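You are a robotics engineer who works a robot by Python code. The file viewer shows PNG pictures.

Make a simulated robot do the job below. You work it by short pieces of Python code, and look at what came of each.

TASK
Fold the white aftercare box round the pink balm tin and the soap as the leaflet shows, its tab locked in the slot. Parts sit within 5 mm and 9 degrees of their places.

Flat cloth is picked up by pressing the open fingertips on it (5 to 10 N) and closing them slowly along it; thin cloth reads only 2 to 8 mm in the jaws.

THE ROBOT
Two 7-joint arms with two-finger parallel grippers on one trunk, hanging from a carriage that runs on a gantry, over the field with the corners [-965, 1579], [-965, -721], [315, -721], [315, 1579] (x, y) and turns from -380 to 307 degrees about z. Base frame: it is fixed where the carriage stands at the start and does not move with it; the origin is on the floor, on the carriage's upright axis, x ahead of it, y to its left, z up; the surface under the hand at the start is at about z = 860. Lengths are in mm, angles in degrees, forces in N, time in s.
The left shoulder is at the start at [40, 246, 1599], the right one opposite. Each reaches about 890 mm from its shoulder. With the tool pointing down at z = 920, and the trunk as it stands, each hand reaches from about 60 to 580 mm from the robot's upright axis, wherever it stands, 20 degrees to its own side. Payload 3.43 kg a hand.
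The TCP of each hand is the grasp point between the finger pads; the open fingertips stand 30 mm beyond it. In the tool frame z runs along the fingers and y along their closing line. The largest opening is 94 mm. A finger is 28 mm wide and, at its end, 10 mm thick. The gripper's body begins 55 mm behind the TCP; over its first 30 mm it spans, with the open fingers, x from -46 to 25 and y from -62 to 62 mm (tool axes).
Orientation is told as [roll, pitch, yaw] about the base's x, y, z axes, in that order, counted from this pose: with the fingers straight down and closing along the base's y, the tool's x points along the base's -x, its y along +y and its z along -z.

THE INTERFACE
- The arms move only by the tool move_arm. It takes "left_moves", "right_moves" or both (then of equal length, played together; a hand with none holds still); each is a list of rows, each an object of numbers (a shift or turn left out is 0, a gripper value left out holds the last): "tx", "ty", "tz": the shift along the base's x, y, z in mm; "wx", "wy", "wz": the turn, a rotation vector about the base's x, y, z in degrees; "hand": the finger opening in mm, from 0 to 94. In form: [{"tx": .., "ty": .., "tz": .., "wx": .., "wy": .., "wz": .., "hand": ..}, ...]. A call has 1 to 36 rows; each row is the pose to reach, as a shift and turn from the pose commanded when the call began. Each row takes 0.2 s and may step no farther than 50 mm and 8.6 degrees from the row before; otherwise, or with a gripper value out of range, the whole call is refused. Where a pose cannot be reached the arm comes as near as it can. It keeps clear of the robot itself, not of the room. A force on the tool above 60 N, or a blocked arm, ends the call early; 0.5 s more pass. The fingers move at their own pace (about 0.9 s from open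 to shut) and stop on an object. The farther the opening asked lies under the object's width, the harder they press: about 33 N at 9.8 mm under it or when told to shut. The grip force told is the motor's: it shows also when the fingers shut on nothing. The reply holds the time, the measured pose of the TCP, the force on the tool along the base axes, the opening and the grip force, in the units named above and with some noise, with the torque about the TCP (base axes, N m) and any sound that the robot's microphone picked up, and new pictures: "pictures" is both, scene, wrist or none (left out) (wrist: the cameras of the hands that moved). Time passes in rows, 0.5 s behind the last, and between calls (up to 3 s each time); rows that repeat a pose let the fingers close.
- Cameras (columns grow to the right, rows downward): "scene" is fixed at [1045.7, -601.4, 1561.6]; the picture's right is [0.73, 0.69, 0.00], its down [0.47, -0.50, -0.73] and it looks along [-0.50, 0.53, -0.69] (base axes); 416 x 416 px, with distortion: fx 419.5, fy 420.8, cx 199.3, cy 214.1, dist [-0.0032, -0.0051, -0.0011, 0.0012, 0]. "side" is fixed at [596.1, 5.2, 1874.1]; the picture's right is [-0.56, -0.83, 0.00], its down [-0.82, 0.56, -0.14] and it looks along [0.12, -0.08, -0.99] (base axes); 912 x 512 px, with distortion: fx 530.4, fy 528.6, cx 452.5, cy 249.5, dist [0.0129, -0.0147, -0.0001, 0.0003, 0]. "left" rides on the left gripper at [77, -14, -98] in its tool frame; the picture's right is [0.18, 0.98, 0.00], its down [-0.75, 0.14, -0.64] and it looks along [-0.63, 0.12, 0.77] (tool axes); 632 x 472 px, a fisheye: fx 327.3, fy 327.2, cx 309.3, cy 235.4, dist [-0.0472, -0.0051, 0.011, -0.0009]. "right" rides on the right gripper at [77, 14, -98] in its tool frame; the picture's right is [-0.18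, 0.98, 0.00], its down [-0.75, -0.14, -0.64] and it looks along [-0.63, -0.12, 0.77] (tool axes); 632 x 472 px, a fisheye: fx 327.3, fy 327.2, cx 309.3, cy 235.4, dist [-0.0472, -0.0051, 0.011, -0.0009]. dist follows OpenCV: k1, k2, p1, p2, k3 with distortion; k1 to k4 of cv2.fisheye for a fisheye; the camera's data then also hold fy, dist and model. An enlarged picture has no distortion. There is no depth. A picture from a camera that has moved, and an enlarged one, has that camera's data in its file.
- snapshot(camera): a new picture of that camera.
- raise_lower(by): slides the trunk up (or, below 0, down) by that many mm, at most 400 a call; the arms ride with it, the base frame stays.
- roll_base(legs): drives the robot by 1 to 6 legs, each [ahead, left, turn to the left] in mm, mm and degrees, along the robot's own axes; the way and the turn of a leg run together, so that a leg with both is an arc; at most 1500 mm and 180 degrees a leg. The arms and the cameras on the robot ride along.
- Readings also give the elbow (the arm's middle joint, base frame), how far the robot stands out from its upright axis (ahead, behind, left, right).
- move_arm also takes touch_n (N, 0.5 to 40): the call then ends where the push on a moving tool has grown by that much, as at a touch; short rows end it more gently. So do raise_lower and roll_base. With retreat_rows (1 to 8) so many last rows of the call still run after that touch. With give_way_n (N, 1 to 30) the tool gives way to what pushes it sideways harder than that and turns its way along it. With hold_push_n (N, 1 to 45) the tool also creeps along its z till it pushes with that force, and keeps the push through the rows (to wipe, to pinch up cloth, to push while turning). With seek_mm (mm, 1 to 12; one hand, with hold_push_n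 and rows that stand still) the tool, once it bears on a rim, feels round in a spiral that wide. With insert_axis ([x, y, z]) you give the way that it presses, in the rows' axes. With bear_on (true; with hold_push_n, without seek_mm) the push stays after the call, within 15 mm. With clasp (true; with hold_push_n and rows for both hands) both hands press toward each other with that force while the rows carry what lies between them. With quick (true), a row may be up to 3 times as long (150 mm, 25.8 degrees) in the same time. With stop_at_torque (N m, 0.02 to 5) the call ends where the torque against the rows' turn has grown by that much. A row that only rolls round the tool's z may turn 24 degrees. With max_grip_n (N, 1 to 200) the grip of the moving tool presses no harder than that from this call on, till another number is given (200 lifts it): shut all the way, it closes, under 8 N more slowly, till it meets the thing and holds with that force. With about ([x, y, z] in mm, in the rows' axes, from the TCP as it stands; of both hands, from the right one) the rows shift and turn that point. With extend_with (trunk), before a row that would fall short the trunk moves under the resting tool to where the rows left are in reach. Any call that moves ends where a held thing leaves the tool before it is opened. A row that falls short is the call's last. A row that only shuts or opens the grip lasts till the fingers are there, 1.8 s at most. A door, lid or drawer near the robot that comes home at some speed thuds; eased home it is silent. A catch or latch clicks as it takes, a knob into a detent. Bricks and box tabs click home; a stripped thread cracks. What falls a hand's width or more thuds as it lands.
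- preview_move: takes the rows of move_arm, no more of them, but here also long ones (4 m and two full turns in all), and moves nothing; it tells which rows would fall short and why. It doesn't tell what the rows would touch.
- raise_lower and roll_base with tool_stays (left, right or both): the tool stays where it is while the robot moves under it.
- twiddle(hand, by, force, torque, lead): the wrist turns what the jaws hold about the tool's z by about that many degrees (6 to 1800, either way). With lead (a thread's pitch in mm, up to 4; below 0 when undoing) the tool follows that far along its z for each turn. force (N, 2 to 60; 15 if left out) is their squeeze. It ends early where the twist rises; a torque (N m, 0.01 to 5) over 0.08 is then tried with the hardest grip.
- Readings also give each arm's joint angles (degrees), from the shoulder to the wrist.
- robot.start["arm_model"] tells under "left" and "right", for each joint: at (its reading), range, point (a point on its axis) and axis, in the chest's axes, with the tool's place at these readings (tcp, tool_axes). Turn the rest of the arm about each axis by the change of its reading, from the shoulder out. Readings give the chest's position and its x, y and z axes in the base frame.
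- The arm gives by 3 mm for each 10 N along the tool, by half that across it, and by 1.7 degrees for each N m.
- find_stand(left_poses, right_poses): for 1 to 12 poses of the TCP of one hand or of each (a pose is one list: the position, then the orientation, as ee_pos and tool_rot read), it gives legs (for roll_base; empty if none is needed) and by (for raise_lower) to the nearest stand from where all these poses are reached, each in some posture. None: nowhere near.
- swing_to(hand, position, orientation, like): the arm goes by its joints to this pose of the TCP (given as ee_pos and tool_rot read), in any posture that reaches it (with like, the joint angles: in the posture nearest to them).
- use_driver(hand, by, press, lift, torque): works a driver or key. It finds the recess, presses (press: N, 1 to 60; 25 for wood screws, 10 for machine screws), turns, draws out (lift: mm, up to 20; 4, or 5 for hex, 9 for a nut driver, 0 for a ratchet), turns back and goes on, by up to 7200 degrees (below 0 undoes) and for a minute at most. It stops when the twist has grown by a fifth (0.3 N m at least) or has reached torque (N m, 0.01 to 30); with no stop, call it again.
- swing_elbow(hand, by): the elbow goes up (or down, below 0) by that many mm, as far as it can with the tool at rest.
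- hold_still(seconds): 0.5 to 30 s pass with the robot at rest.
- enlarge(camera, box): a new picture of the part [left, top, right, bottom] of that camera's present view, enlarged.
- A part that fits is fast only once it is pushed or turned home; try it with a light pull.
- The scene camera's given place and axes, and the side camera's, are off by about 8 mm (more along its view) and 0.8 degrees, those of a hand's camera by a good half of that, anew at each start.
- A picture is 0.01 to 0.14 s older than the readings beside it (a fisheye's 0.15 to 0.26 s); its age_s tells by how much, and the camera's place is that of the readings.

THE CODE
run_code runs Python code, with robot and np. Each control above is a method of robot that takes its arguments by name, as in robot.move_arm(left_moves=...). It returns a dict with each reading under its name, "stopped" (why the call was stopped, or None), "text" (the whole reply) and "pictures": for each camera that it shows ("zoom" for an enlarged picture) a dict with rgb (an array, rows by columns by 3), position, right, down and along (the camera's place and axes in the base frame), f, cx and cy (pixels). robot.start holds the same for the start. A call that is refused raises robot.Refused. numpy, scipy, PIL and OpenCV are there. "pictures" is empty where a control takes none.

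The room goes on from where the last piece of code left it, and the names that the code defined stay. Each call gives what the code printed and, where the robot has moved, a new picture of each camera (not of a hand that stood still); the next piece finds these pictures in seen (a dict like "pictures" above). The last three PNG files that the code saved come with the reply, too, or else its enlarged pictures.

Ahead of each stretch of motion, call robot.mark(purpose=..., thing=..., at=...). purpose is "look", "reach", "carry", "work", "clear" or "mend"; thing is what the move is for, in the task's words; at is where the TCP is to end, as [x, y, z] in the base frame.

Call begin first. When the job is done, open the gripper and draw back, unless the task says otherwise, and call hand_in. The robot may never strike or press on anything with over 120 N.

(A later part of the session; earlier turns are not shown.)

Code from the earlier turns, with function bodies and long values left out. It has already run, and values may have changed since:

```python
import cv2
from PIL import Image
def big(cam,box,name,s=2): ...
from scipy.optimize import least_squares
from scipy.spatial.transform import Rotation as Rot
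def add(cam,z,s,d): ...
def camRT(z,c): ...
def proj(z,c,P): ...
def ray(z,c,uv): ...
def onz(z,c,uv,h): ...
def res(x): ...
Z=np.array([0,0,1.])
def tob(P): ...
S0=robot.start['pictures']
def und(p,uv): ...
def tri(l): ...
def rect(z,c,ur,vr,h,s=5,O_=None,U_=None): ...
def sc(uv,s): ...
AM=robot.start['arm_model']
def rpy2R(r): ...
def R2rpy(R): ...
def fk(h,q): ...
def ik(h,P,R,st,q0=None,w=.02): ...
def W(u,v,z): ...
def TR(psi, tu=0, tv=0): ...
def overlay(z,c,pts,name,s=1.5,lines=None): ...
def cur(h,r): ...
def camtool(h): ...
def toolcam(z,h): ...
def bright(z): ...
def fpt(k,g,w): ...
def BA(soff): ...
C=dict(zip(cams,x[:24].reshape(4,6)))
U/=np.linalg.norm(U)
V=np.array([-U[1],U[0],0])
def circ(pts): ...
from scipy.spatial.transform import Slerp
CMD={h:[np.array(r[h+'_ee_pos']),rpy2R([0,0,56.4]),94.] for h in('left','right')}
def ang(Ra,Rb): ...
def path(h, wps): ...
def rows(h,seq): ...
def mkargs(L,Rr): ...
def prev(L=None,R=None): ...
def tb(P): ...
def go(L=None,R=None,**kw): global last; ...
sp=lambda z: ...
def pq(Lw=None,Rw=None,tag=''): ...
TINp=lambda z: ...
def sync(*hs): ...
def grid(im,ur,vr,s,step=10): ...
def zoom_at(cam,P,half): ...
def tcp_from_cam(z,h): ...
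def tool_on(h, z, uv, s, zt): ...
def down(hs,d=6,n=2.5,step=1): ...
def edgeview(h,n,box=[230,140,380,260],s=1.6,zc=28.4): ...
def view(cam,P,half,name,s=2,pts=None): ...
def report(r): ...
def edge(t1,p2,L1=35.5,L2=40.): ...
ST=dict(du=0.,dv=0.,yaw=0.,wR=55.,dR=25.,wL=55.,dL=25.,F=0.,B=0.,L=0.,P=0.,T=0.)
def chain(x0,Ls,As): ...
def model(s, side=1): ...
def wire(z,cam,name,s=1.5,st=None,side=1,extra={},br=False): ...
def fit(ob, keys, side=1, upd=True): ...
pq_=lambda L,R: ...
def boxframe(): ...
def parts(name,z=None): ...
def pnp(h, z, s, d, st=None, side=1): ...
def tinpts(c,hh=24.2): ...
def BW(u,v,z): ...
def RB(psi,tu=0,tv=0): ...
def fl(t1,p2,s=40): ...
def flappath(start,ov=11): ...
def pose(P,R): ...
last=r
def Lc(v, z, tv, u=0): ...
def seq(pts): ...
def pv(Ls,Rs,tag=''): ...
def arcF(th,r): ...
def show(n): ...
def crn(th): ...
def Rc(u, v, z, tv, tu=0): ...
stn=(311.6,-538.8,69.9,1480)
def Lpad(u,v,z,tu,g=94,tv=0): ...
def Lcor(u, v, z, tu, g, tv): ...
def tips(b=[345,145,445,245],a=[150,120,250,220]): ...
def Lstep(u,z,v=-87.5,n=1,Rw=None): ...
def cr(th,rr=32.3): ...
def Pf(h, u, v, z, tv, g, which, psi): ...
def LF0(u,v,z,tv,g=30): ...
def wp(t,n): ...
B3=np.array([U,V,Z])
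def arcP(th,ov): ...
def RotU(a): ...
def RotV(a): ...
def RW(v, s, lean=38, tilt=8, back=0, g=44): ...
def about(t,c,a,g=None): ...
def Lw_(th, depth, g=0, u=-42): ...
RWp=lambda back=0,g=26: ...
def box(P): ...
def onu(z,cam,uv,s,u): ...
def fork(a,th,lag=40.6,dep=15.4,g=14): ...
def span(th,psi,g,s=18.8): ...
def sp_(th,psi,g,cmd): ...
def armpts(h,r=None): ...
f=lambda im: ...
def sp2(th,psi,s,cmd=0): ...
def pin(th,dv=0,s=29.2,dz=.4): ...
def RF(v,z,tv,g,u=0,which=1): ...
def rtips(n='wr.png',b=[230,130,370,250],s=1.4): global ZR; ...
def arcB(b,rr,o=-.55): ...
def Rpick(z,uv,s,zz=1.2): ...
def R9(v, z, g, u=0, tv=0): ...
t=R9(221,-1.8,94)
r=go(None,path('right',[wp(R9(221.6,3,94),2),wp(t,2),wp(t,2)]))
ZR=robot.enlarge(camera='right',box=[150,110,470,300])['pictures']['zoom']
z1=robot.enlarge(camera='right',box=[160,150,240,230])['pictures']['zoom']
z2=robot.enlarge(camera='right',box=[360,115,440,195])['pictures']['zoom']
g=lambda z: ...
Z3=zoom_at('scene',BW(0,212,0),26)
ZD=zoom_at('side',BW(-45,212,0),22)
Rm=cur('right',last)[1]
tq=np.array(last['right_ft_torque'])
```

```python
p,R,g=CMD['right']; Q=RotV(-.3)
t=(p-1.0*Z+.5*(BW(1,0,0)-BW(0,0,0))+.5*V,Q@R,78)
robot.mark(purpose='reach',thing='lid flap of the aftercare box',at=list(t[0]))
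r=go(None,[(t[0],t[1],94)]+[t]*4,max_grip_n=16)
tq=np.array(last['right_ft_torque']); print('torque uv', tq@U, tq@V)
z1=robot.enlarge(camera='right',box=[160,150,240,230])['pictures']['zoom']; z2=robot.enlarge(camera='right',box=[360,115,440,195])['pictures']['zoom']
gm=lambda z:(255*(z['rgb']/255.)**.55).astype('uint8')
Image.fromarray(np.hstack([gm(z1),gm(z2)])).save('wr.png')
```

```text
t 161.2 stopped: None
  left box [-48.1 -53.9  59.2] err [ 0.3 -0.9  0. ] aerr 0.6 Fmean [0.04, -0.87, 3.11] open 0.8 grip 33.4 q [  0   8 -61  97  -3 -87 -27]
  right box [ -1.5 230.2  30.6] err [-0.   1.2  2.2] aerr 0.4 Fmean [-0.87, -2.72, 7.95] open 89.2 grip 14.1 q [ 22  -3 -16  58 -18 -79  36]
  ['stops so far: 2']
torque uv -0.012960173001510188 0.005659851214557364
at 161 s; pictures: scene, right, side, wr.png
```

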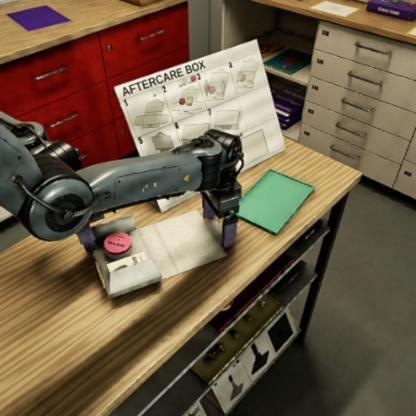

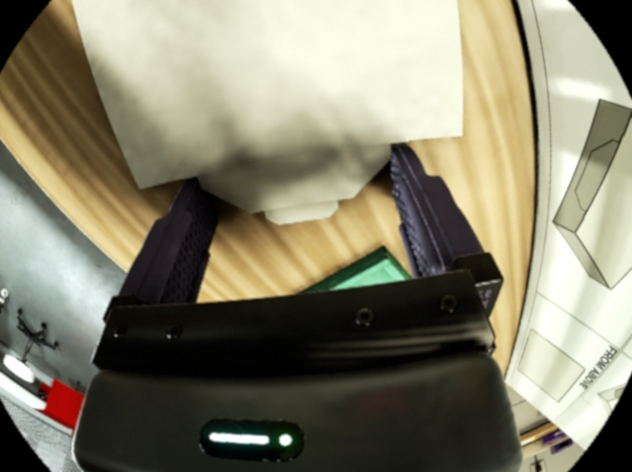

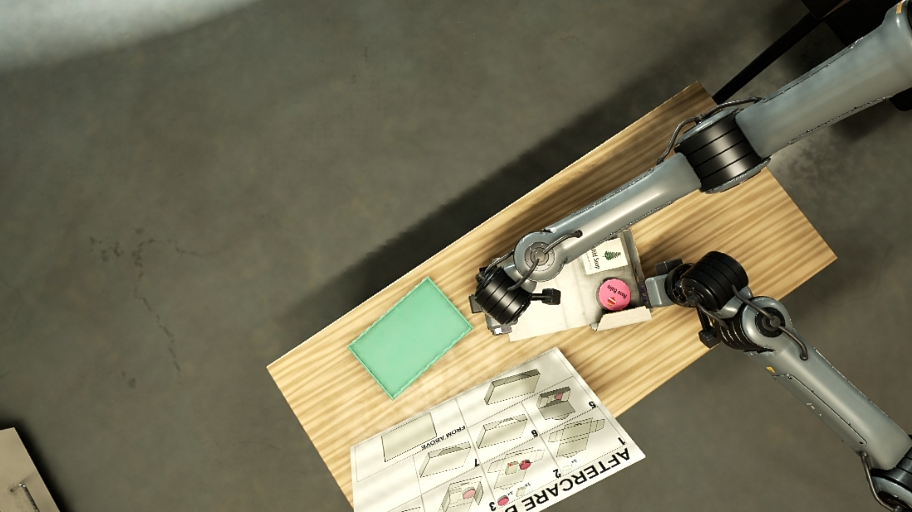

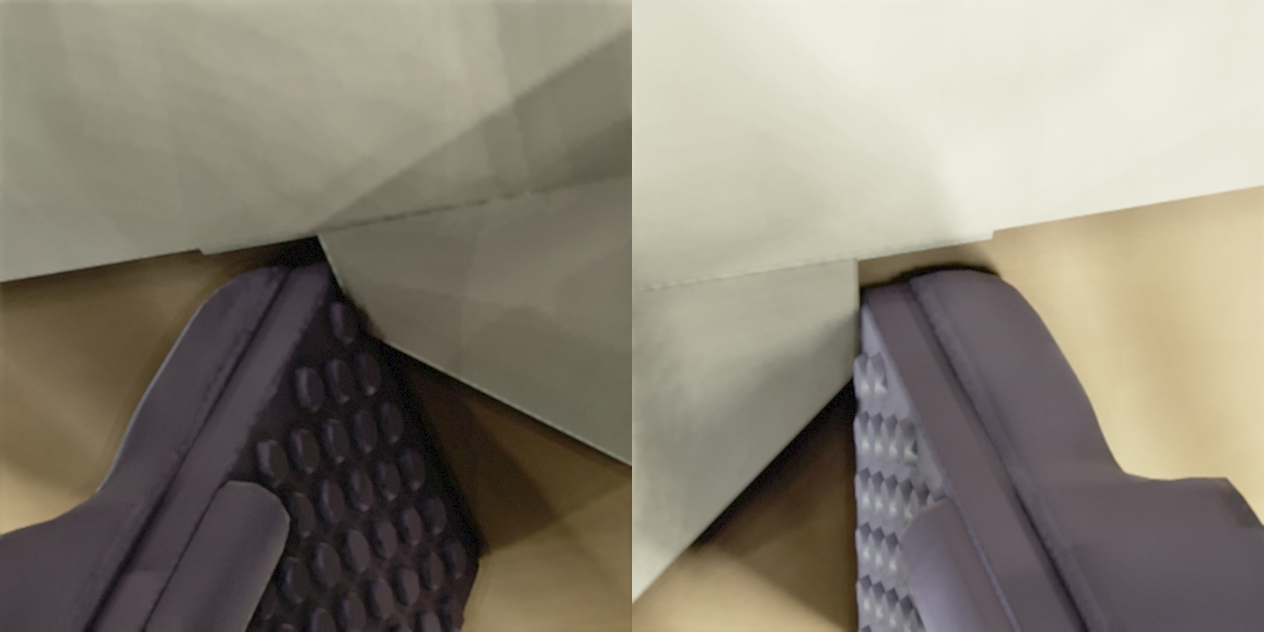

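```python
t0=(np.array(last['right_ee_pos'])-.6*V+.3*Z,CMD['right'][1],78); hB=BW(0,55+1.5,.25)
seq=[about(t0,hB,a) for a in(0,1.5,4,8,13,18,22,24)]
robot.mark(purpose='work',thing='back wall and lid of the aftercare box',at=list(seq[-1][0]))
r=go(None,seq)
print([np.round(box(p)) for p in armpts('right')[3:6]])
Z3=zoom_at('scene',BW(0,80,30),70); wire(Z3,'scene','b.png',2,st=dict(ST,B=24))
```

```text
t 163.3 stopped: None
  left box [-47.6 -53.2  59.2] err [ 0.9 -0.1  0. ] aerr 0.5 F [0.08, -1.58, 1.7] open 0.8 grip 32.8 q [  0   8 -61  97  -3 -87 -27]
  right box [ -0.7 202.6  96.6] err [ 1.2 -0.   0.1] aerr 0.2 F [1.29, 1.37, -1.2] open 89.1 grip 14.7 q [ 10  14 -36  91  -5 -72  46]
  ['stops so far: 2']
[array([ 217., -169.,  297.]), array([ 51.,  61., 271.]), array([ -2., 119., 270.])]
at 163 s; pictures: scene, right, side, b.png
```

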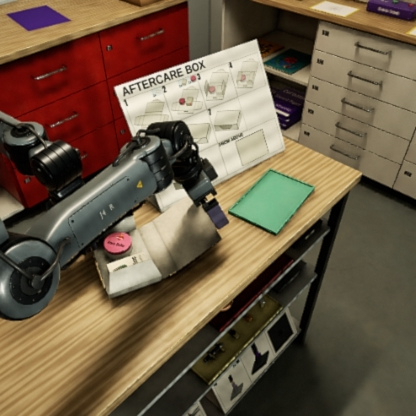

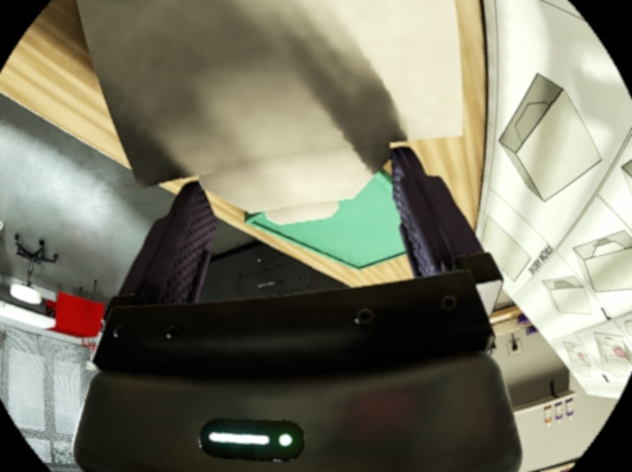

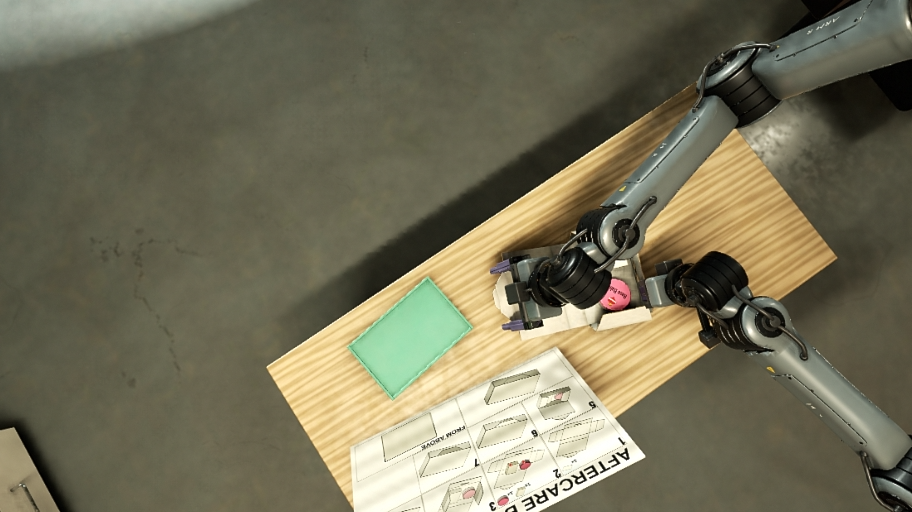

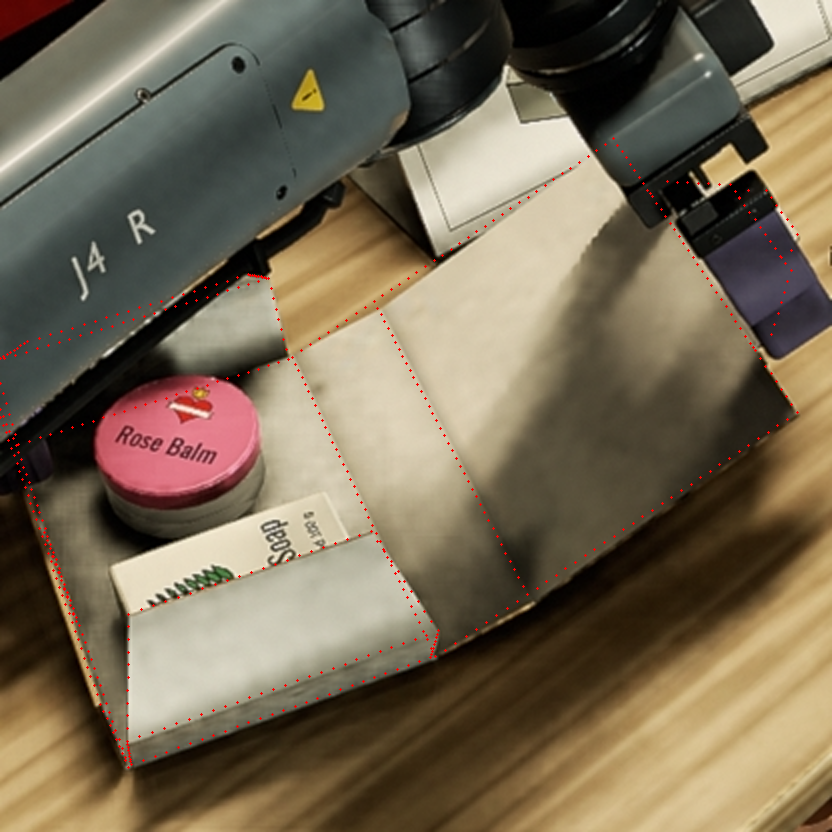

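```python
POST=BW(289,-266,291)
def plate(b,r): a=np.radians(b); return 55+r*np.cos(a),.25+r*np.sin(a)
RP={'lift45':about(t0,hB,45),'hook':RF(238,50,-22,30),'vert':RF(56,181,0,2),'twist':RF(*plate(47,177),49,2),'fork':RF(*plate(47,170),-43,9),'clamp':RF(57,24,-10,80)}
LP={'now':CMD['left'],'wall':LF0(-62,-72,12,40,0),'Ptop':LF0(0,-80,48,40,0),'Pin':LF0(0,-74,4,40,0)}
rg={h:np.array(AM[h]['range']) for h in('left','right')}
print(rg['right'].tolist())
def segd(a,b,p): t=np.clip((p-a)@(b-a)/((b-a)@(b-a)),0,1); return np.linalg.norm(a+t*(b-a)-p)
for dy,dz in((100,0),(150,0),(150,60),(200,40),(200,90),(250,60)):
    s=(stn[0],stn[1]+dy,stn[2],stn[3]+dz); print('dy',dy,'dz',dz)
    for h,PP in(('right',RP),('left',LP)):
        q0=np.array(last[h+'_joint angles'])
        for k,t in PP.items():
            qq=q0.copy()
            if h=='right' and k!='lift45': qq=np.array([20,5,-25,70,-50,-70,-10.])
            q,e,pts=ik(h,t[0],t[1],s,qq); m=np.minimum(q-rg[h][:,0],rg[h][:,1]-q).min()
            print('  ',k,np.round(q).astype(int),'e%.0f m%.0f'%(e,m),np.round(box(pts[3])).astype(int),'post %.0f'%min(segd(pts[3],pts[4],POST),segd(pts[2],pts[3],POST)) if h=='right' else '')
```

```text
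[[-66.0, 170.0], [-23.0, 147.0], [-147.0, 147.0], [2.0, 144.0], [-84.0, 84.0], [-115.0, 115.0], [-172.0, 172.0]]
dy 100 dz 0
   lift45 [-33  -4 -23 118  33 -37 -19] e0 m19 [  89 -318  322] post 209
   hook [  15   -7   -8   72    0 -109  -78] e0 m6 [ 72 -43 305] post 293
   vert [ -20   10  -26  134    0 -112  -61] e0 m3 [ 169 -244  295] post 122
   twist [  71   24 -132  118  -47  -86   86] e0 m15 [225 139 497] post 381
   fork [  12   -9   -5   77    0 -115  -78] e82 m0 [ 60 -64 300] post 290
   clamp [-24   5 -20 111  -2 -96 -65] e0 m19 [ 142 -271  300] post 147
   now [  3   9 -77  98 -15 -88   0] e0 m27 [-395 -151  282] 
   wall [  31   -5 -128   88  -34  -99   69] e0 m16 [-320  -20  323] 
   Ptop [  26  -11 -121   85  -33 -102   62] e0 m12 [-286  -43  320] 
   Pin [  28  -14 -128   77  -24  -95   59] e0 m9 [-271  -40  326] 
dy 150 dz 0
   lift45 [-41  -1 -23 123  30 -34 -16] e0 m21 [  91 -315  347] post 211
   hook [   6   -5   -8   83    1 -112  -80] e0 m3 [ 66 -46 289] post 303
   vert [ -28   15  -26  140    0 -109  -59] e0 m4 [ 182 -243  317] post 112
   twist [  50   31 -111  119  -84 -100  104] e0 m0 [245 117 415] post 370
   fork [  -1   -7   -6   94    0 -115  -79] e89 m0 [ 55 -91 285] post 286
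   clamp [-32   8 -20 116  -2 -93 -65] e0 m22 [ 143 -266  320] post 148
   now [  5   7 -85  97 -17 -89  10] e0 m26 [-402 -101  282] 
   wall [  25  -10 -129   84  -34 -102   71] e0 m13 [-314   -7  313] 
   Ptop [  21  -16 -124   80  -33 -105   63] e0 m7 [-278  -28  317] 
   Pin [  22  -18 -131   72  -24  -97   61] e0 m5 [-264  -27  322] 
dy 150 dz 60
   lift45 [-38   1 -21 112  26 -27  -7] e0 m24 [ 102 -299  396] post 217
   hook [   8   -5   -7   71   -1 -102  -79] e0 m13 [ 65 -35 352] post 326
   vert [-31  15 -24 132  -2 -98 -58] e0 m12 [ 183 -254  382] post 140
   twist [-39   1 -21 113  25 -23 -97] e0 m24 [ 106 -306  400] post 217
   fork [   6   -7   -5   76    0 -115  -80] e52 m0 [ 54 -50 350] post 324
   clamp [-29   7 -19 105  -6 -84 -62] e0 m30 [ 139 -252  372] post 171
   now [  5   6 -89  86  -1 -80  -2] e0 m29 [-394 -100  342] 
   wall [ -48  -21  -35   69   36   15 -100] e0 m2 [-246 -338  453] 
   Ptop [  21  -20 -134   68  -21  -94   60] e0 m3 [-258  -35  382] 
   Pin [-25 -23 -73  36  66  -8 -62] e0 m0 [-226 -243  405] 
dy 200 dz 40
   lift45 [-47   4 -21 119  25 -25  -7] e0 m19 [ 101 -295  409] post 224
   hook [  -1   -3   -7   86    1 -107  -81] e0 m8 [ 59 -43 322] post 322
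   vert [-39  21 -24 140  -1 -96 -55] e0 m4 [ 200 -244  395] post 139
   twist [  46   29 -120  114  -84 -106  113] e0 m0 [215 149 434] post 424
   fork [  -7   -5   -5   95    0 -115  -81] e68 m0 [ 48 -80 323] post 306
   clamp [-12  31 -38 107 -78 -67  32] e0 m6 [ 241 -100  362] post 186
   now [  6   3 -96  87  -8 -83  12] e0 m26 [-398  -50  323] 
   wall [   1  -17 -147   48   84  -80  -31] e0 m0 [-294 -102  341] 
   Ptop [  15  -23 -136   66  -21  -98   60] e0 m0 [-258  -20  363] 
   Pin [  -5  -23 -140   36   63  -73  -18] e1 m0 [-256 -129  360] 
dy 200 dz 90
   lift45 [-43   4 -20 110  23 -20  -2] e0 m23 [ 102 -278  445] post 242
   hook [  1  -4  -6  75  -1 -98 -80] e0 m17 [ 57 -30 374] post 341
   vert [-39  20 -23 132  -4 -88 -54] e0 m12 [ 196 -244  443] post 179
   twist [-45   4 -20 110  22 -15 -92] e0 m21 [ 104 -283  449] post 243
   fork [  -1   -6   -4   81    0 -115  -82] e37 m0 [ 47 -45 373] post 338
   clamp [-34  11 -19 103  -9 -76 -58] e0 m32 [ 143 -228  417] post 197
   now [  2   1 -96  76  12 -75  -8] e0 m24 [-384  -74  372] 
   wall [-41 -23 -39  49  45  22 -87] e0 m0 [-252 -260  465] 
   Ptop [  -3  -23 -144   37   57  -77  -10] e2 m0 [-258 -119  408] 
   Pin [  -1  -23 -143   34   35  -73   12] e10 m0 [-258 -109  407] 
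dy 250 dz 60
   lift45 [-53   6 -19 118  22 -18  -2] e0 m13 [ 101 -272  455] post 249
   hook [  -8   -2   -6   90    1 -104  -83] e0 m11 [ 50 -41 342] post 333
   vert [  47   42 -107  138  -84  -56  100] e0 m0 [264 177 488] post 468
   twist [  40   30 -122  112  -84 -113  116] e0 m0 [204 167 434] post 444
   fork [ -14   -4   -4   99    0 -115  -83] e55 m0 [ 40 -74 346] post 319
   clamp [-43  15 -18 112 -10 -75 -55] e0 m23 [ 149 -222  420] post 195
   now [   5   -2 -103   79   -2  -81   13] e0 m21 [-389  -14  344] 
   wall [-43 -23 -49  45  55  22 -79] e0 m0 [-267 -226  447] 
   Ptop [ -23  -23 -115   31   78  -41  -44] e16 m0 [-265 -161  409] 
   Pin [  -6  -23 -144   36   50  -73   -3] e21 m0 [-276  -90  381]
at 163 s; pictures: none, as the robot has not moved
```

```python
def sols(h,t,s,n=0):
    out=[]
    for q0 in ([20,5,-25,70,-50,-70,-10],[40,20,-70,80,-60,-70,20],[60,30,-110,80,-80,-70,60],[0,0,-10,80,0,-90,-70],[-30,5,-20,110,20,-30,-60],[30,40,-60,70,-70,-40,0]):
        q,e,pts=ik(h,t[0],t[1],s,np.array(q0,float),w=.004); m=np.minimum(q-rg[h][:,0],rg[h][:,1]-q).min()
        out.append((e,m,q,box(pts[3])))
    return out
def best(h,t,s,q0):
    # maximise the joint margin
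    x,y,hd,zc=s; Rc=Rot.from_euler('z',hd,degrees=True).as_matrix(); Pc=Rc.T@(np.array(t[0])-[x,y,zc]); Rr=Rc.T@t[1]; lo,hi=rg[h][:,0],rg[h][:,1]
    def f(q):
        p,r,_=fk(h,q); return np.r_[p-Pc,200*Rot.from_matrix(r@Rr.T).as_rotvec(),1.5*np.exp(-(q-lo)/12),1.5*np.exp(-(hi-q)/12)]
    o=least_squares(f,np.clip(q0,lo+1,hi-1),bounds=(lo,hi)); q=o.x; pts=fk(h,q)[2]@Rc.T+[x,y,zc]
    return q,np.linalg.norm(o.fun[:6]),np.minimum(q-lo,hi-q).min(),pts
RP['fork']=RF(*plate(52,170),-38,9)
for dy,hd,dz in((200,70,90),(200,70,140),(260,70,100),(300,70,120),(300,80,120),(250,90,120),(250,55,120),(330,60,100)):
    s=(stn[0],stn[1]+dy,hd,stn[3]+dz); o=[]
    for h,k,t,q0 in(('right','hook',RP['hook'],[0,0,-10,80,0,-90,-70]),('right','vert',RP['vert'],[-30,15,-25,120,0,-90,-60]),('right','twist',RP['twist'],[-30,5,-20,110,20,-30,-90]),('right','fork',RP['fork'],[0,0,-10,80,0,-90,-70]),('left','now',LP['now'],[2,1,-96,76,12,-75,-8])):
        q,e,m,pts=best(h,t,s,np.array(q0,float)); o.append('%s e%.0f m%.0f %s'%(k,e,m,np.round(box(pts[3])).astype(int)))
    print(dy,hd,dz,' | '.join(o))
def pose6(t): return [float(x) for x in t[0]]+[float(x) for x in R2rpy(t[1])] if 'R2rpy' in globals() else None
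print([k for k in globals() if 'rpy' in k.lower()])
```

```text
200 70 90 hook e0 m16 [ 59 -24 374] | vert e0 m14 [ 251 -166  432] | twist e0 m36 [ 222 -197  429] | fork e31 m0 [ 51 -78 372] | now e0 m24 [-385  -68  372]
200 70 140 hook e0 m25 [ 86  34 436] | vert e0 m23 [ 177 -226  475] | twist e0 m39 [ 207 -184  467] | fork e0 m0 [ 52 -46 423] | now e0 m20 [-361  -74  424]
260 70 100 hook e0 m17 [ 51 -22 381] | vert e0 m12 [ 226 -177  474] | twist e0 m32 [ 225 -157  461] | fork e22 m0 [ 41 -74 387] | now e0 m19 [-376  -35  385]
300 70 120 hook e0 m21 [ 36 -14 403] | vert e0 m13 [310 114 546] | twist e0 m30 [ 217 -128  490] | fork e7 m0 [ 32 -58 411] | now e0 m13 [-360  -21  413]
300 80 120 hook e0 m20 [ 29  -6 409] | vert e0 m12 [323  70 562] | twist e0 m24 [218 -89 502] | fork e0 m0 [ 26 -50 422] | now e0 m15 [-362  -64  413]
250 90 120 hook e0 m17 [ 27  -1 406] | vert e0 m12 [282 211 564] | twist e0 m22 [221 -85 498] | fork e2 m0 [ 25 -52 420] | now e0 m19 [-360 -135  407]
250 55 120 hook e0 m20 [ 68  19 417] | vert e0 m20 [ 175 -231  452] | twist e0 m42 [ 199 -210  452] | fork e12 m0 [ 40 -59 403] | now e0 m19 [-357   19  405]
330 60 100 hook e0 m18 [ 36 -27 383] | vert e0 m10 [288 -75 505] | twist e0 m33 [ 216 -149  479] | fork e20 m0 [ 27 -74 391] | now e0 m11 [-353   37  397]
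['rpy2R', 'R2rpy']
at 163 s; pictures: none, as the robot has not moved
```

```python
robot.mark(purpose='work',thing='back wall and lid of the aftercare box',at=list(CMD['right'][0]))
pre={h:cur(h,last) for h in('left','right')}
r=robot.raise_lower(by=140,tool_stays='both'); last=r; report(r)
print(r['chest position'],r['trunk travel left (down, up)'] if 'trunk travel left (down, up)' in r else '')
print([np.round(box(p)) for p in armpts('right')[3:6]],[np.round(box(p)) for p in armpts('left')[3:6]])
pv(None,[about(t0,hB,a) for a in(28,33,38,43,46,50)])
```

```text
t 166.0 stopped: None
  left box [-47.5 -53.3  59.2] err [ 0.9 -0.2  0. ] aerr 0.4 F [-1.12, -0.98, 5.7] open 0.8 grip 32.9 q [  3   2 -64  66   0 -64 -28]
  right box [ -1.2 202.5  96.4] err [ 0.7 -0.1 -0.1] aerr 0.2 F [1.38, 0.86, -0.3] open 89.1 grip 13.8 q [ 16   9 -46  61   0 -49  48]
  ['stops so far: 2']
[311.1, -538.7, 1619.7] [-773.0, 8.0]
[array([ 187., -140.,  441.]), array([ 42.,  61., 300.]), array([ -1., 118., 269.])] [array([-319., -236.,  422.]), array([-106., -112.,  280.]), array([-44., -76., 249.])]
 | every row is in reach
at 166 s; pictures: scene, side
```

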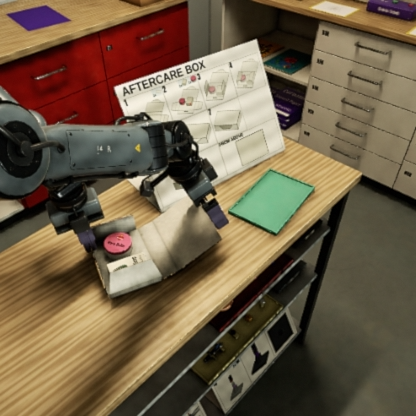

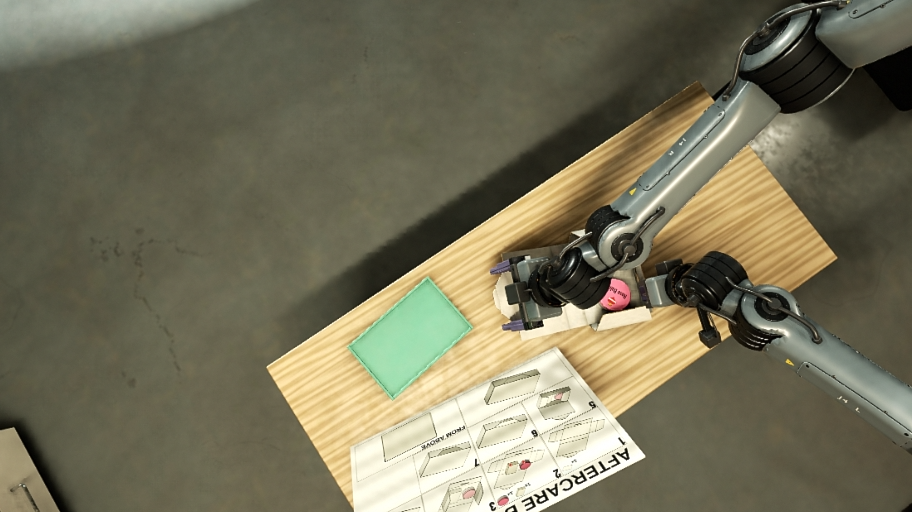

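```python
def tri(obs):
    A=np.zeros((3,3)); b=np.zeros(3)
    for z,cam,uv in obs:
        t,d=ray(z,C[cam],np.array(uv,float)); d=d/np.linalg.norm(d); M=np.eye(3)-np.outer(d,d); A+=M; b+=M@t
    return np.linalg.solve(A,b)
print(box(tri([(S0['scene'],'scene',(113,86)),(S0['side'],'side',(645,458))])))
print(box(tri([(S0['scene'],'scene',(163,211)),(S0['side'],'side',(558,347))])))
print(box(tri([(S0['scene'],'scene',(286,149)),(S0['side'],'side',(350,443))])))
stn=(311.5,-538.8,69.9,1619.7)
s=(stn[0],stn[1]+185,stn[2],stn[3])
for h in('left','right'):
    q,e,pts=ik(h,CMD[h][0],CMD[h][1],s,np.array(last[h+'_joint angles'])); print(h,np.round(q),e,[np.round(box(p)) for p in pts[2:6]])
```

```text
[-253.1   90.6  266.6]
[-105.   125.3    9.1]
[-194.1  530.1    9.7]
left [-29. -23. -42.  57.  47. -32. -91.] 0.011876778469667323 [array([-362., -142.,  679.]), array([-247., -220.,  484.]), array([ -43., -123.,  311.]), array([-44., -75., 248.])]
right [-21.   6. -22.  90.  18. -44.  10.] 0.00709485556415455 [array([ 101., -117.,  667.]), array([ 118., -176.,  435.]), array([  7.,  48., 299.]), array([ -2., 120., 270.])]
at 166 s; pictures: none, as the robot has not moved
```

```python
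a=np.radians(69.9)
r=robot.roll_base(legs=[[185*np.sin(a)-1,185*np.cos(a)+2,0]],tool_stays='both'); last=r; report(r)
print(r['chest position'],r['robot x, y, heading'])
print([np.round(box(p)) for p in armpts('right')[3:6]],[np.round(box(p)) for p in armpts('left')[3:6]])
pv(None,[about(t0,hB,a) for a in(28,33,38,43,46,50)])
```

```text
t 170.1 stopped: None
  left box [-47.7 -53.4  59.2] err [ 0.8 -0.4  0. ] aerr 0.6 F [0.07, -0.72, 6.2] open 0.8 grip 33.4 q [ -3  -3 -88  63  18 -64 -20]
  right box [ -0.9 202.2  96.4] err [ 0.9 -0.5 -0.1] aerr 0.2 F [0.01, 1.62, -0.9] open 89.1 grip 14.7 q [ -6  29 -52  90  13 -50  49]
  ['stops so far: 2']
[309.6, -353.3, 1619.9] [305.3, -349.6, 69.9]
[array([230., -90., 452.]), array([ 45.,  63., 299.]), array([  0., 120., 269.])] [array([-355., -113.,  425.]), array([-110., -102.,  280.]), array([-44., -75., 248.])]
 | every row is in reach
at 170 s; pictures: scene, side
```

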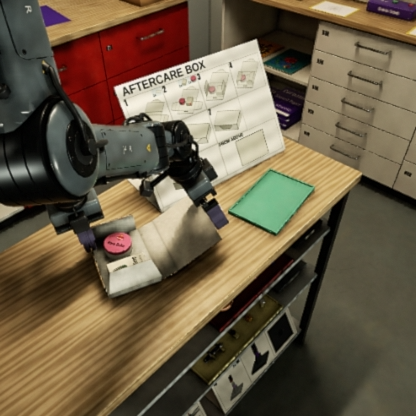

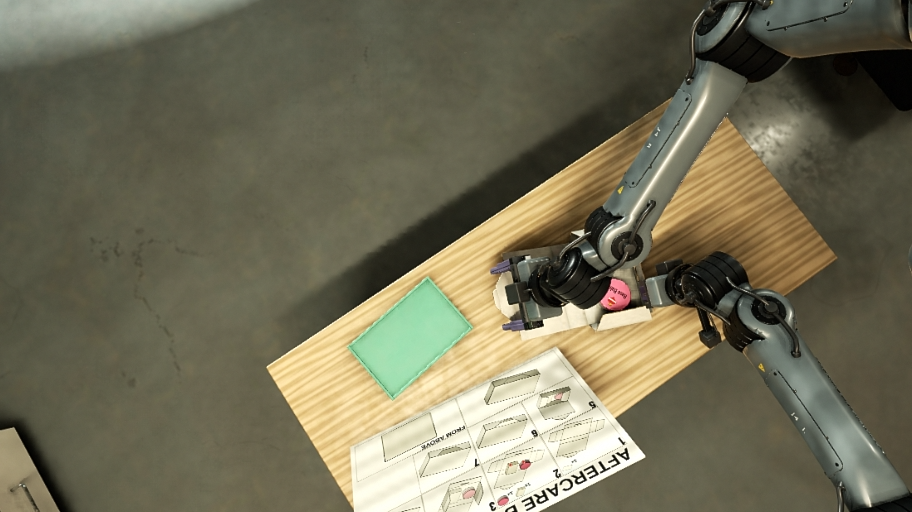

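```python
stn=(310.5,-353.3,69.9,1619.9)
OFF=np.array([-1.2,1.8,0.])
def hookp(b,tv,d,g,r=186.8):
    v,z=arcB(b,r,-.95); a=np.radians(tv); return RF(v+d*np.sin(a),z-d*np.cos(a),tv,g)
up=[about(t0,hB,a) for a in(28,33,38,42,43,40,34)]
def pvw(Lw,Rw,tag=''): pv(Lw,Rw,tag)
Rs=up+[RF(236,80,-15,40),hookp(19,-15,10,40),hookp(35,-15,10,40),hookp(55,-12,9,30),hookp(75,-6,8,20),hookp(90,0,6,12)]
pv(None,Rs,'hook')
def tw(b,tau,d=6,g=0):
    v,z=arcB(b,177.2,0); tv=b+tau-90; R=RB(180,0,tv); s=9.6-d
    return (BW(OFF[0],v+OFF[1],z+.4)-(30.8+s)*R[:,2],R,g)
R2=Rs+[tw(75,30),tw(60,62),tw(47,92)]
pv(None,R2,'twist')
R3=R2+[tw(50,50,-10),tw(52,0,-10)]
pv(None,R3,'fork')
hF=BW(0,-55,.25); L0=tuple(CMD['left'])
for a in(10,20,25,30):
    Ls=[about(L0,hF,a*k/len(R3)*2 if k<len(R3)/2 else a) for k in range(1,len(R3)+1)]
    pv(Ls,R3,'L back %d'%a)
```

```text
hook | every row is in reach
twist | every row is in reach
fork | every row is in reach
L back 10 | every row is in reach
L back 20 | every row is in reach
L back 25 | left hand would fall short: row 8, 9, 10, 11, 12, 13, 14, 15, 16, 17, 18 (row 8: the arm would meet the robot's body; short by 5.0 mm and 5.0 degrees; the last pose is in reach with the trunk moved by -150.0 mm)
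L back 30 | left hand would fall short: row 7, 8, 9, 10, 11, 12, 13, 14, 15, 16, 17, 18 (row 7: the arm would meet the robot's body; short by 6.0 mm and 6.0 degrees; the last pose is in reach with the trunk moved by -200.0 mm)
at 170 s; pictures: scene, side
```

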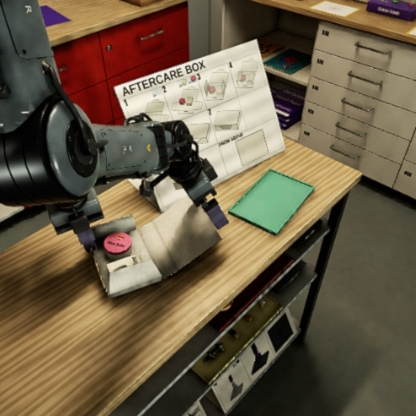

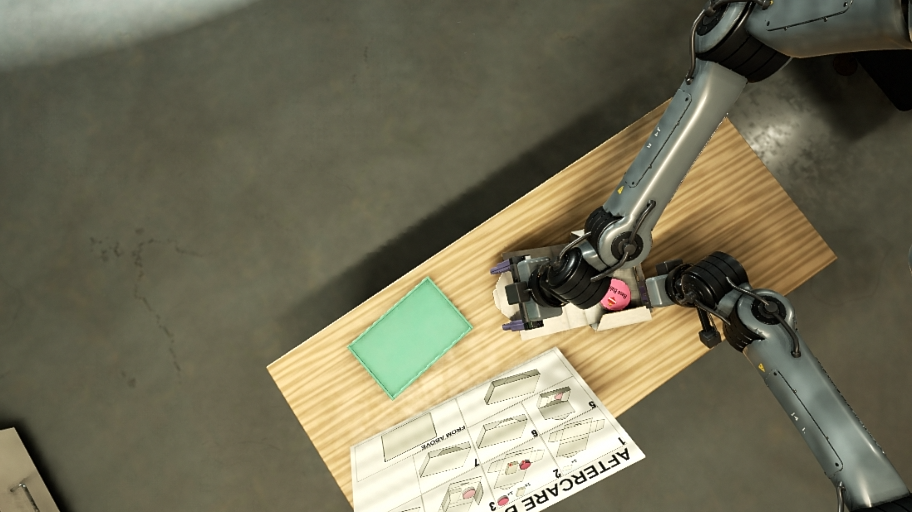

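```python
for b in(47,52,57,62,70):
    pv(None,Rs+[tw(80,30),tw(70,62),tw(b,92)],'twist end %d'%b)
for b in(50,55,60,65): pv(None,[about(t0,hB,a) for a in np.linspace(28,b,6)],'lift %d'%b)
for b in(95,100,105,110): pv(None,Rs+[tw(b,0)],'over %d'%b)
for b in(100,105,110,115): pv(None,Rs+[hookp(b,-10,6,12)],'over lean-10 %d'%b)
for b in(52,48,45,42,38): pv(None,R2+[tw(50,50,-10),tw(b,0,-10)],'fork %d'%b)
```

```text
twist end 47 | right hand would fall short: row 16 (row 16: joint 3 at its end (1 is at the shoulder); short by 29.0 mm and 3.0 degrees; another posture of the arm reaches the last pose)
twist end 52 | right hand would fall short: row 16 (row 16: the arm would meet the other arm; short by 18.0 mm and 4.0 degrees; the last pose is in reach with the trunk moved by -50.0 mm)
twist end 57 | right hand would fall short: row 16 (row 16: the arm would meet the other arm; short by 23.0 mm and 11.0 degrees; the last pose is in reach with the trunk moved by -50.0 mm)
twist end 62 | right hand would fall short: row 16 (row 16: the arm would meet the other arm; short by 18.0 mm and 16.0 degrees; the last pose is in reach with the trunk moved by -100.0 mm)
twist end 70 | right hand would fall short: row 16 (row 16: the arm would meet the other arm; short by 15.0 mm and 26.0 degrees; the last pose is in reach with the trunk moved by -100.0 mm)
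lift 50 | every row is in reach
lift 55 | right hand would fall short: row 5, 6 (row 5: the arm would meet the other arm; short by 8.0 mm and 3.0 degrees; the last pose is in reach with the trunk moved by -50.0 mm)
lift 60 | right hand would fall short: row 5, 6 (row 5: the arm would meet the other arm; short by 18.0 mm and 6.0 degrees; the last pose is in reach with the trunk moved by -150.0 mm)
lift 65 | right hand would fall short: row 4, 5, 6 (row 4: the arm would meet the other arm; short by 9.0 mm and 3.0 degrees; the last pose is in reach with the trunk moved by -200.0 mm)
over 95 | every row is in reach
over 100 | right hand would fall short: row 14 (row 14: the arm would meet the other arm; short by 4.0 mm and 1.0 degrees; the last pose is in reach with the trunk moved by -50.0 mm)
over 105 | right hand would fall short: row 14 (row 14: the arm would meet the other arm; short by 23.0 mm and 7.0 degrees; the last pose is in reach with the trunk moved by -100.0 mm)
over 110 | right hand would fall short: row 14 (row 14: the arm would meet the other arm; short by 41.0 mm and 12.0 degrees; no clear posture reaches the last pose from here)
over lean-10 100 | every row is in reach
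over lean-10 105 | right hand would fall short: row 14 (row 14: the arm would meet the other arm; short by 11.0 mm and 2.0 degrees; the last pose is in reach with the trunk moved by -100.0 mm)
over lean-10 110 | right hand would fall short: row 14 (row 14: the arm would meet the other arm; short by 28.0 mm and 5.0 degrees; the last pose is in reach with the trunk moved by -100.0 mm)
over lean-10 115 | right hand would fall short: row 14 (row 14: the arm would meet the other arm; short by 43.0 mm and 7.0 degrees; the last pose is in reach with the trunk moved by -750.0 mm)
fork 52 | every row is in reach
fork 48 | every row is in reach
fork 45 | every row is in reach
fork 42 | right hand would fall short: row 18 (row 18: joint 3 at its end (1 is at the shoulder); short by 4.0 mm and 3.0 degrees; another posture of the arm reaches the last pose)
fork 38 | right hand would fall short: row 18 (row 18: joint 3 at its end (1 is at the shoulder); short by 12.0 mm and 8.0 degrees; another posture of the arm reaches the last pose)
at 170 s; pictures: scene, side
```

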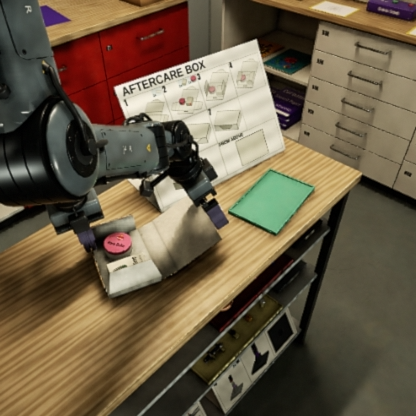

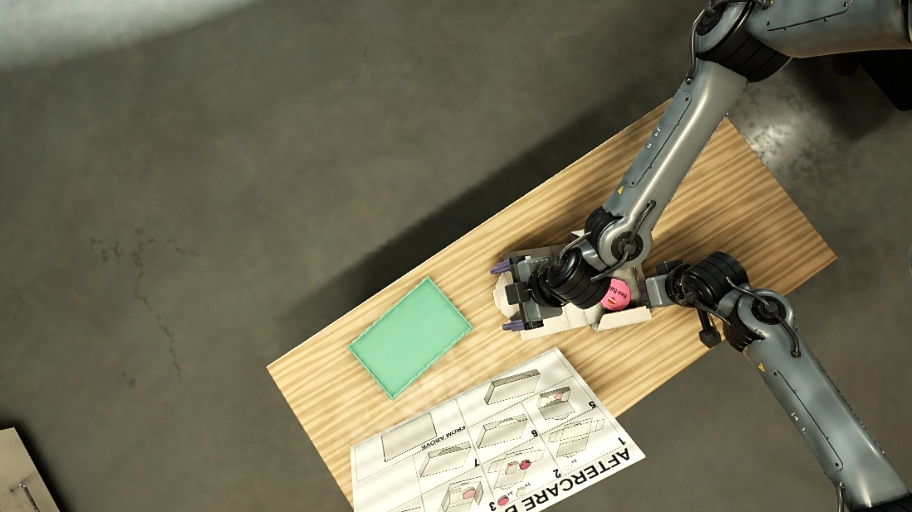

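```python
Rs=[about(t0,hB,a) for a in(27,32,38,44,48)]+[about(t0,hB,a,94) for a in(48,45,40,35,32)]
sv=list(CMD['right']); CMD['right']=list(Rs[-1]); tH=RF(240,88,-15,40)
mid=(.5*(Rs[-1][0]+tH[0])+10*Z,Slerp([0,1],Rot.from_matrix([Rs[-1][1],tH[1]]))(.5).as_matrix(),40,7)
Rs+=path('right',[mid,wp(tH,6)]); CMD['right']=sv
Ls=[about(L0,hF,a) for a in(3,8,13,17,18)]; Ls=[(p+.5*Z,R,g) for p,R,g in Ls]
pv(Ls,Rs)
for t in Rs[9:]:
    tp=[box(t[0]+30.8*t[1][:,2]+s*(t[2]/2+10)*t[1][:,1]+x*14*t[1][:,0]) for s in(1,-1) for x in(1,-1)]
    print(np.round(box(t[0])),t[2],'clear over plate(24deg) %.0f'%min(-(p[1]-55)*np.sin(.42)+p[2]*np.cos(.42) for p in tp))
```

```text
| every row is in reach
[ -1. 183. 115.] 94 clear over plate(24deg) 20
[ -1. 186. 119.] 40 clear over plate(24deg) 22
[ -1. 189. 122.] 40 clear over plate(24deg) 23
[ -1. 192. 124.] 40 clear over plate(24deg) 23
[ -1. 196. 126.] 40 clear over plate(24deg) 23
[ -1. 199. 128.] 40 clear over plate(24deg) 21
[ -1. 203. 129.] 40 clear over plate(24deg) 19
[ -1. 207. 129.] 40 clear over plate(24deg) 17
[ -1. 210. 129.] 40 clear over plate(24deg) 14
[ -1. 214. 129.] 40 clear over plate(24deg) 11
[ -1. 218. 128.] 40 clear over plate(24deg) 8
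[ -1. 222. 127.] 40 clear over plate(24deg) 5
[ -1. 226. 125.] 40 clear over plate(24deg) 2
[ -1. 230. 123.] 40 clear over plate(24deg) -2
at 170 s; pictures: scene, side
```

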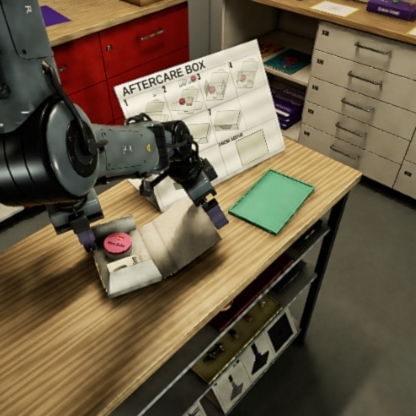

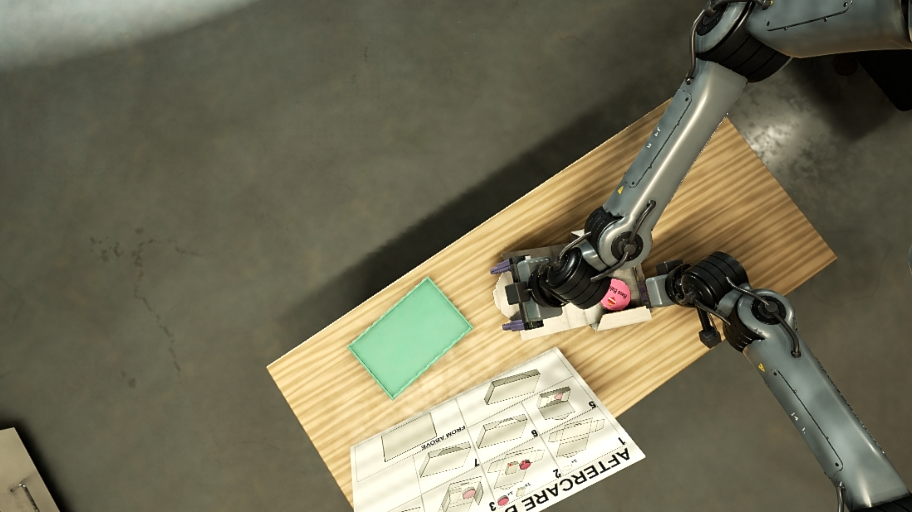

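```python
robot.mark(purpose='work',thing='back wall and lid of the aftercare box',at=list(Rs[-1][0]))
r=go(Ls,Rs)
Z3=zoom_at('scene',BW(0,100,30),70); wire(Z3,'scene','b.png',2.2,st=dict(ST,B=23,F=67))
ZD=zoom_at('side',BW(0,80,10),75); wire(ZD,'side','a.png',1.5,st=dict(ST,B=23,F=67))
```

```text
t 175.8 stopped: None
  left box [-47.9 -70.6  55.5] err [ 0.7  0.5 -0.1] aerr 0.6 F [0.13, -0.06, -0.8] open 0.8 grip 32.9 q [   1   -8 -114   52   38  -62  -12]
  right box [ -1.4 235.1 122.4] err [ 0.3 -0.6 -1. ] aerr 0.3 F [-0.39, -0.37, 0.2] open 40.1 grip 0.1 q [ 30  21 -57  61 -77 -41  25]
  ['stops so far: 2']
at 176 s; pictures: scene, right, left, side, b.png, a.png
```

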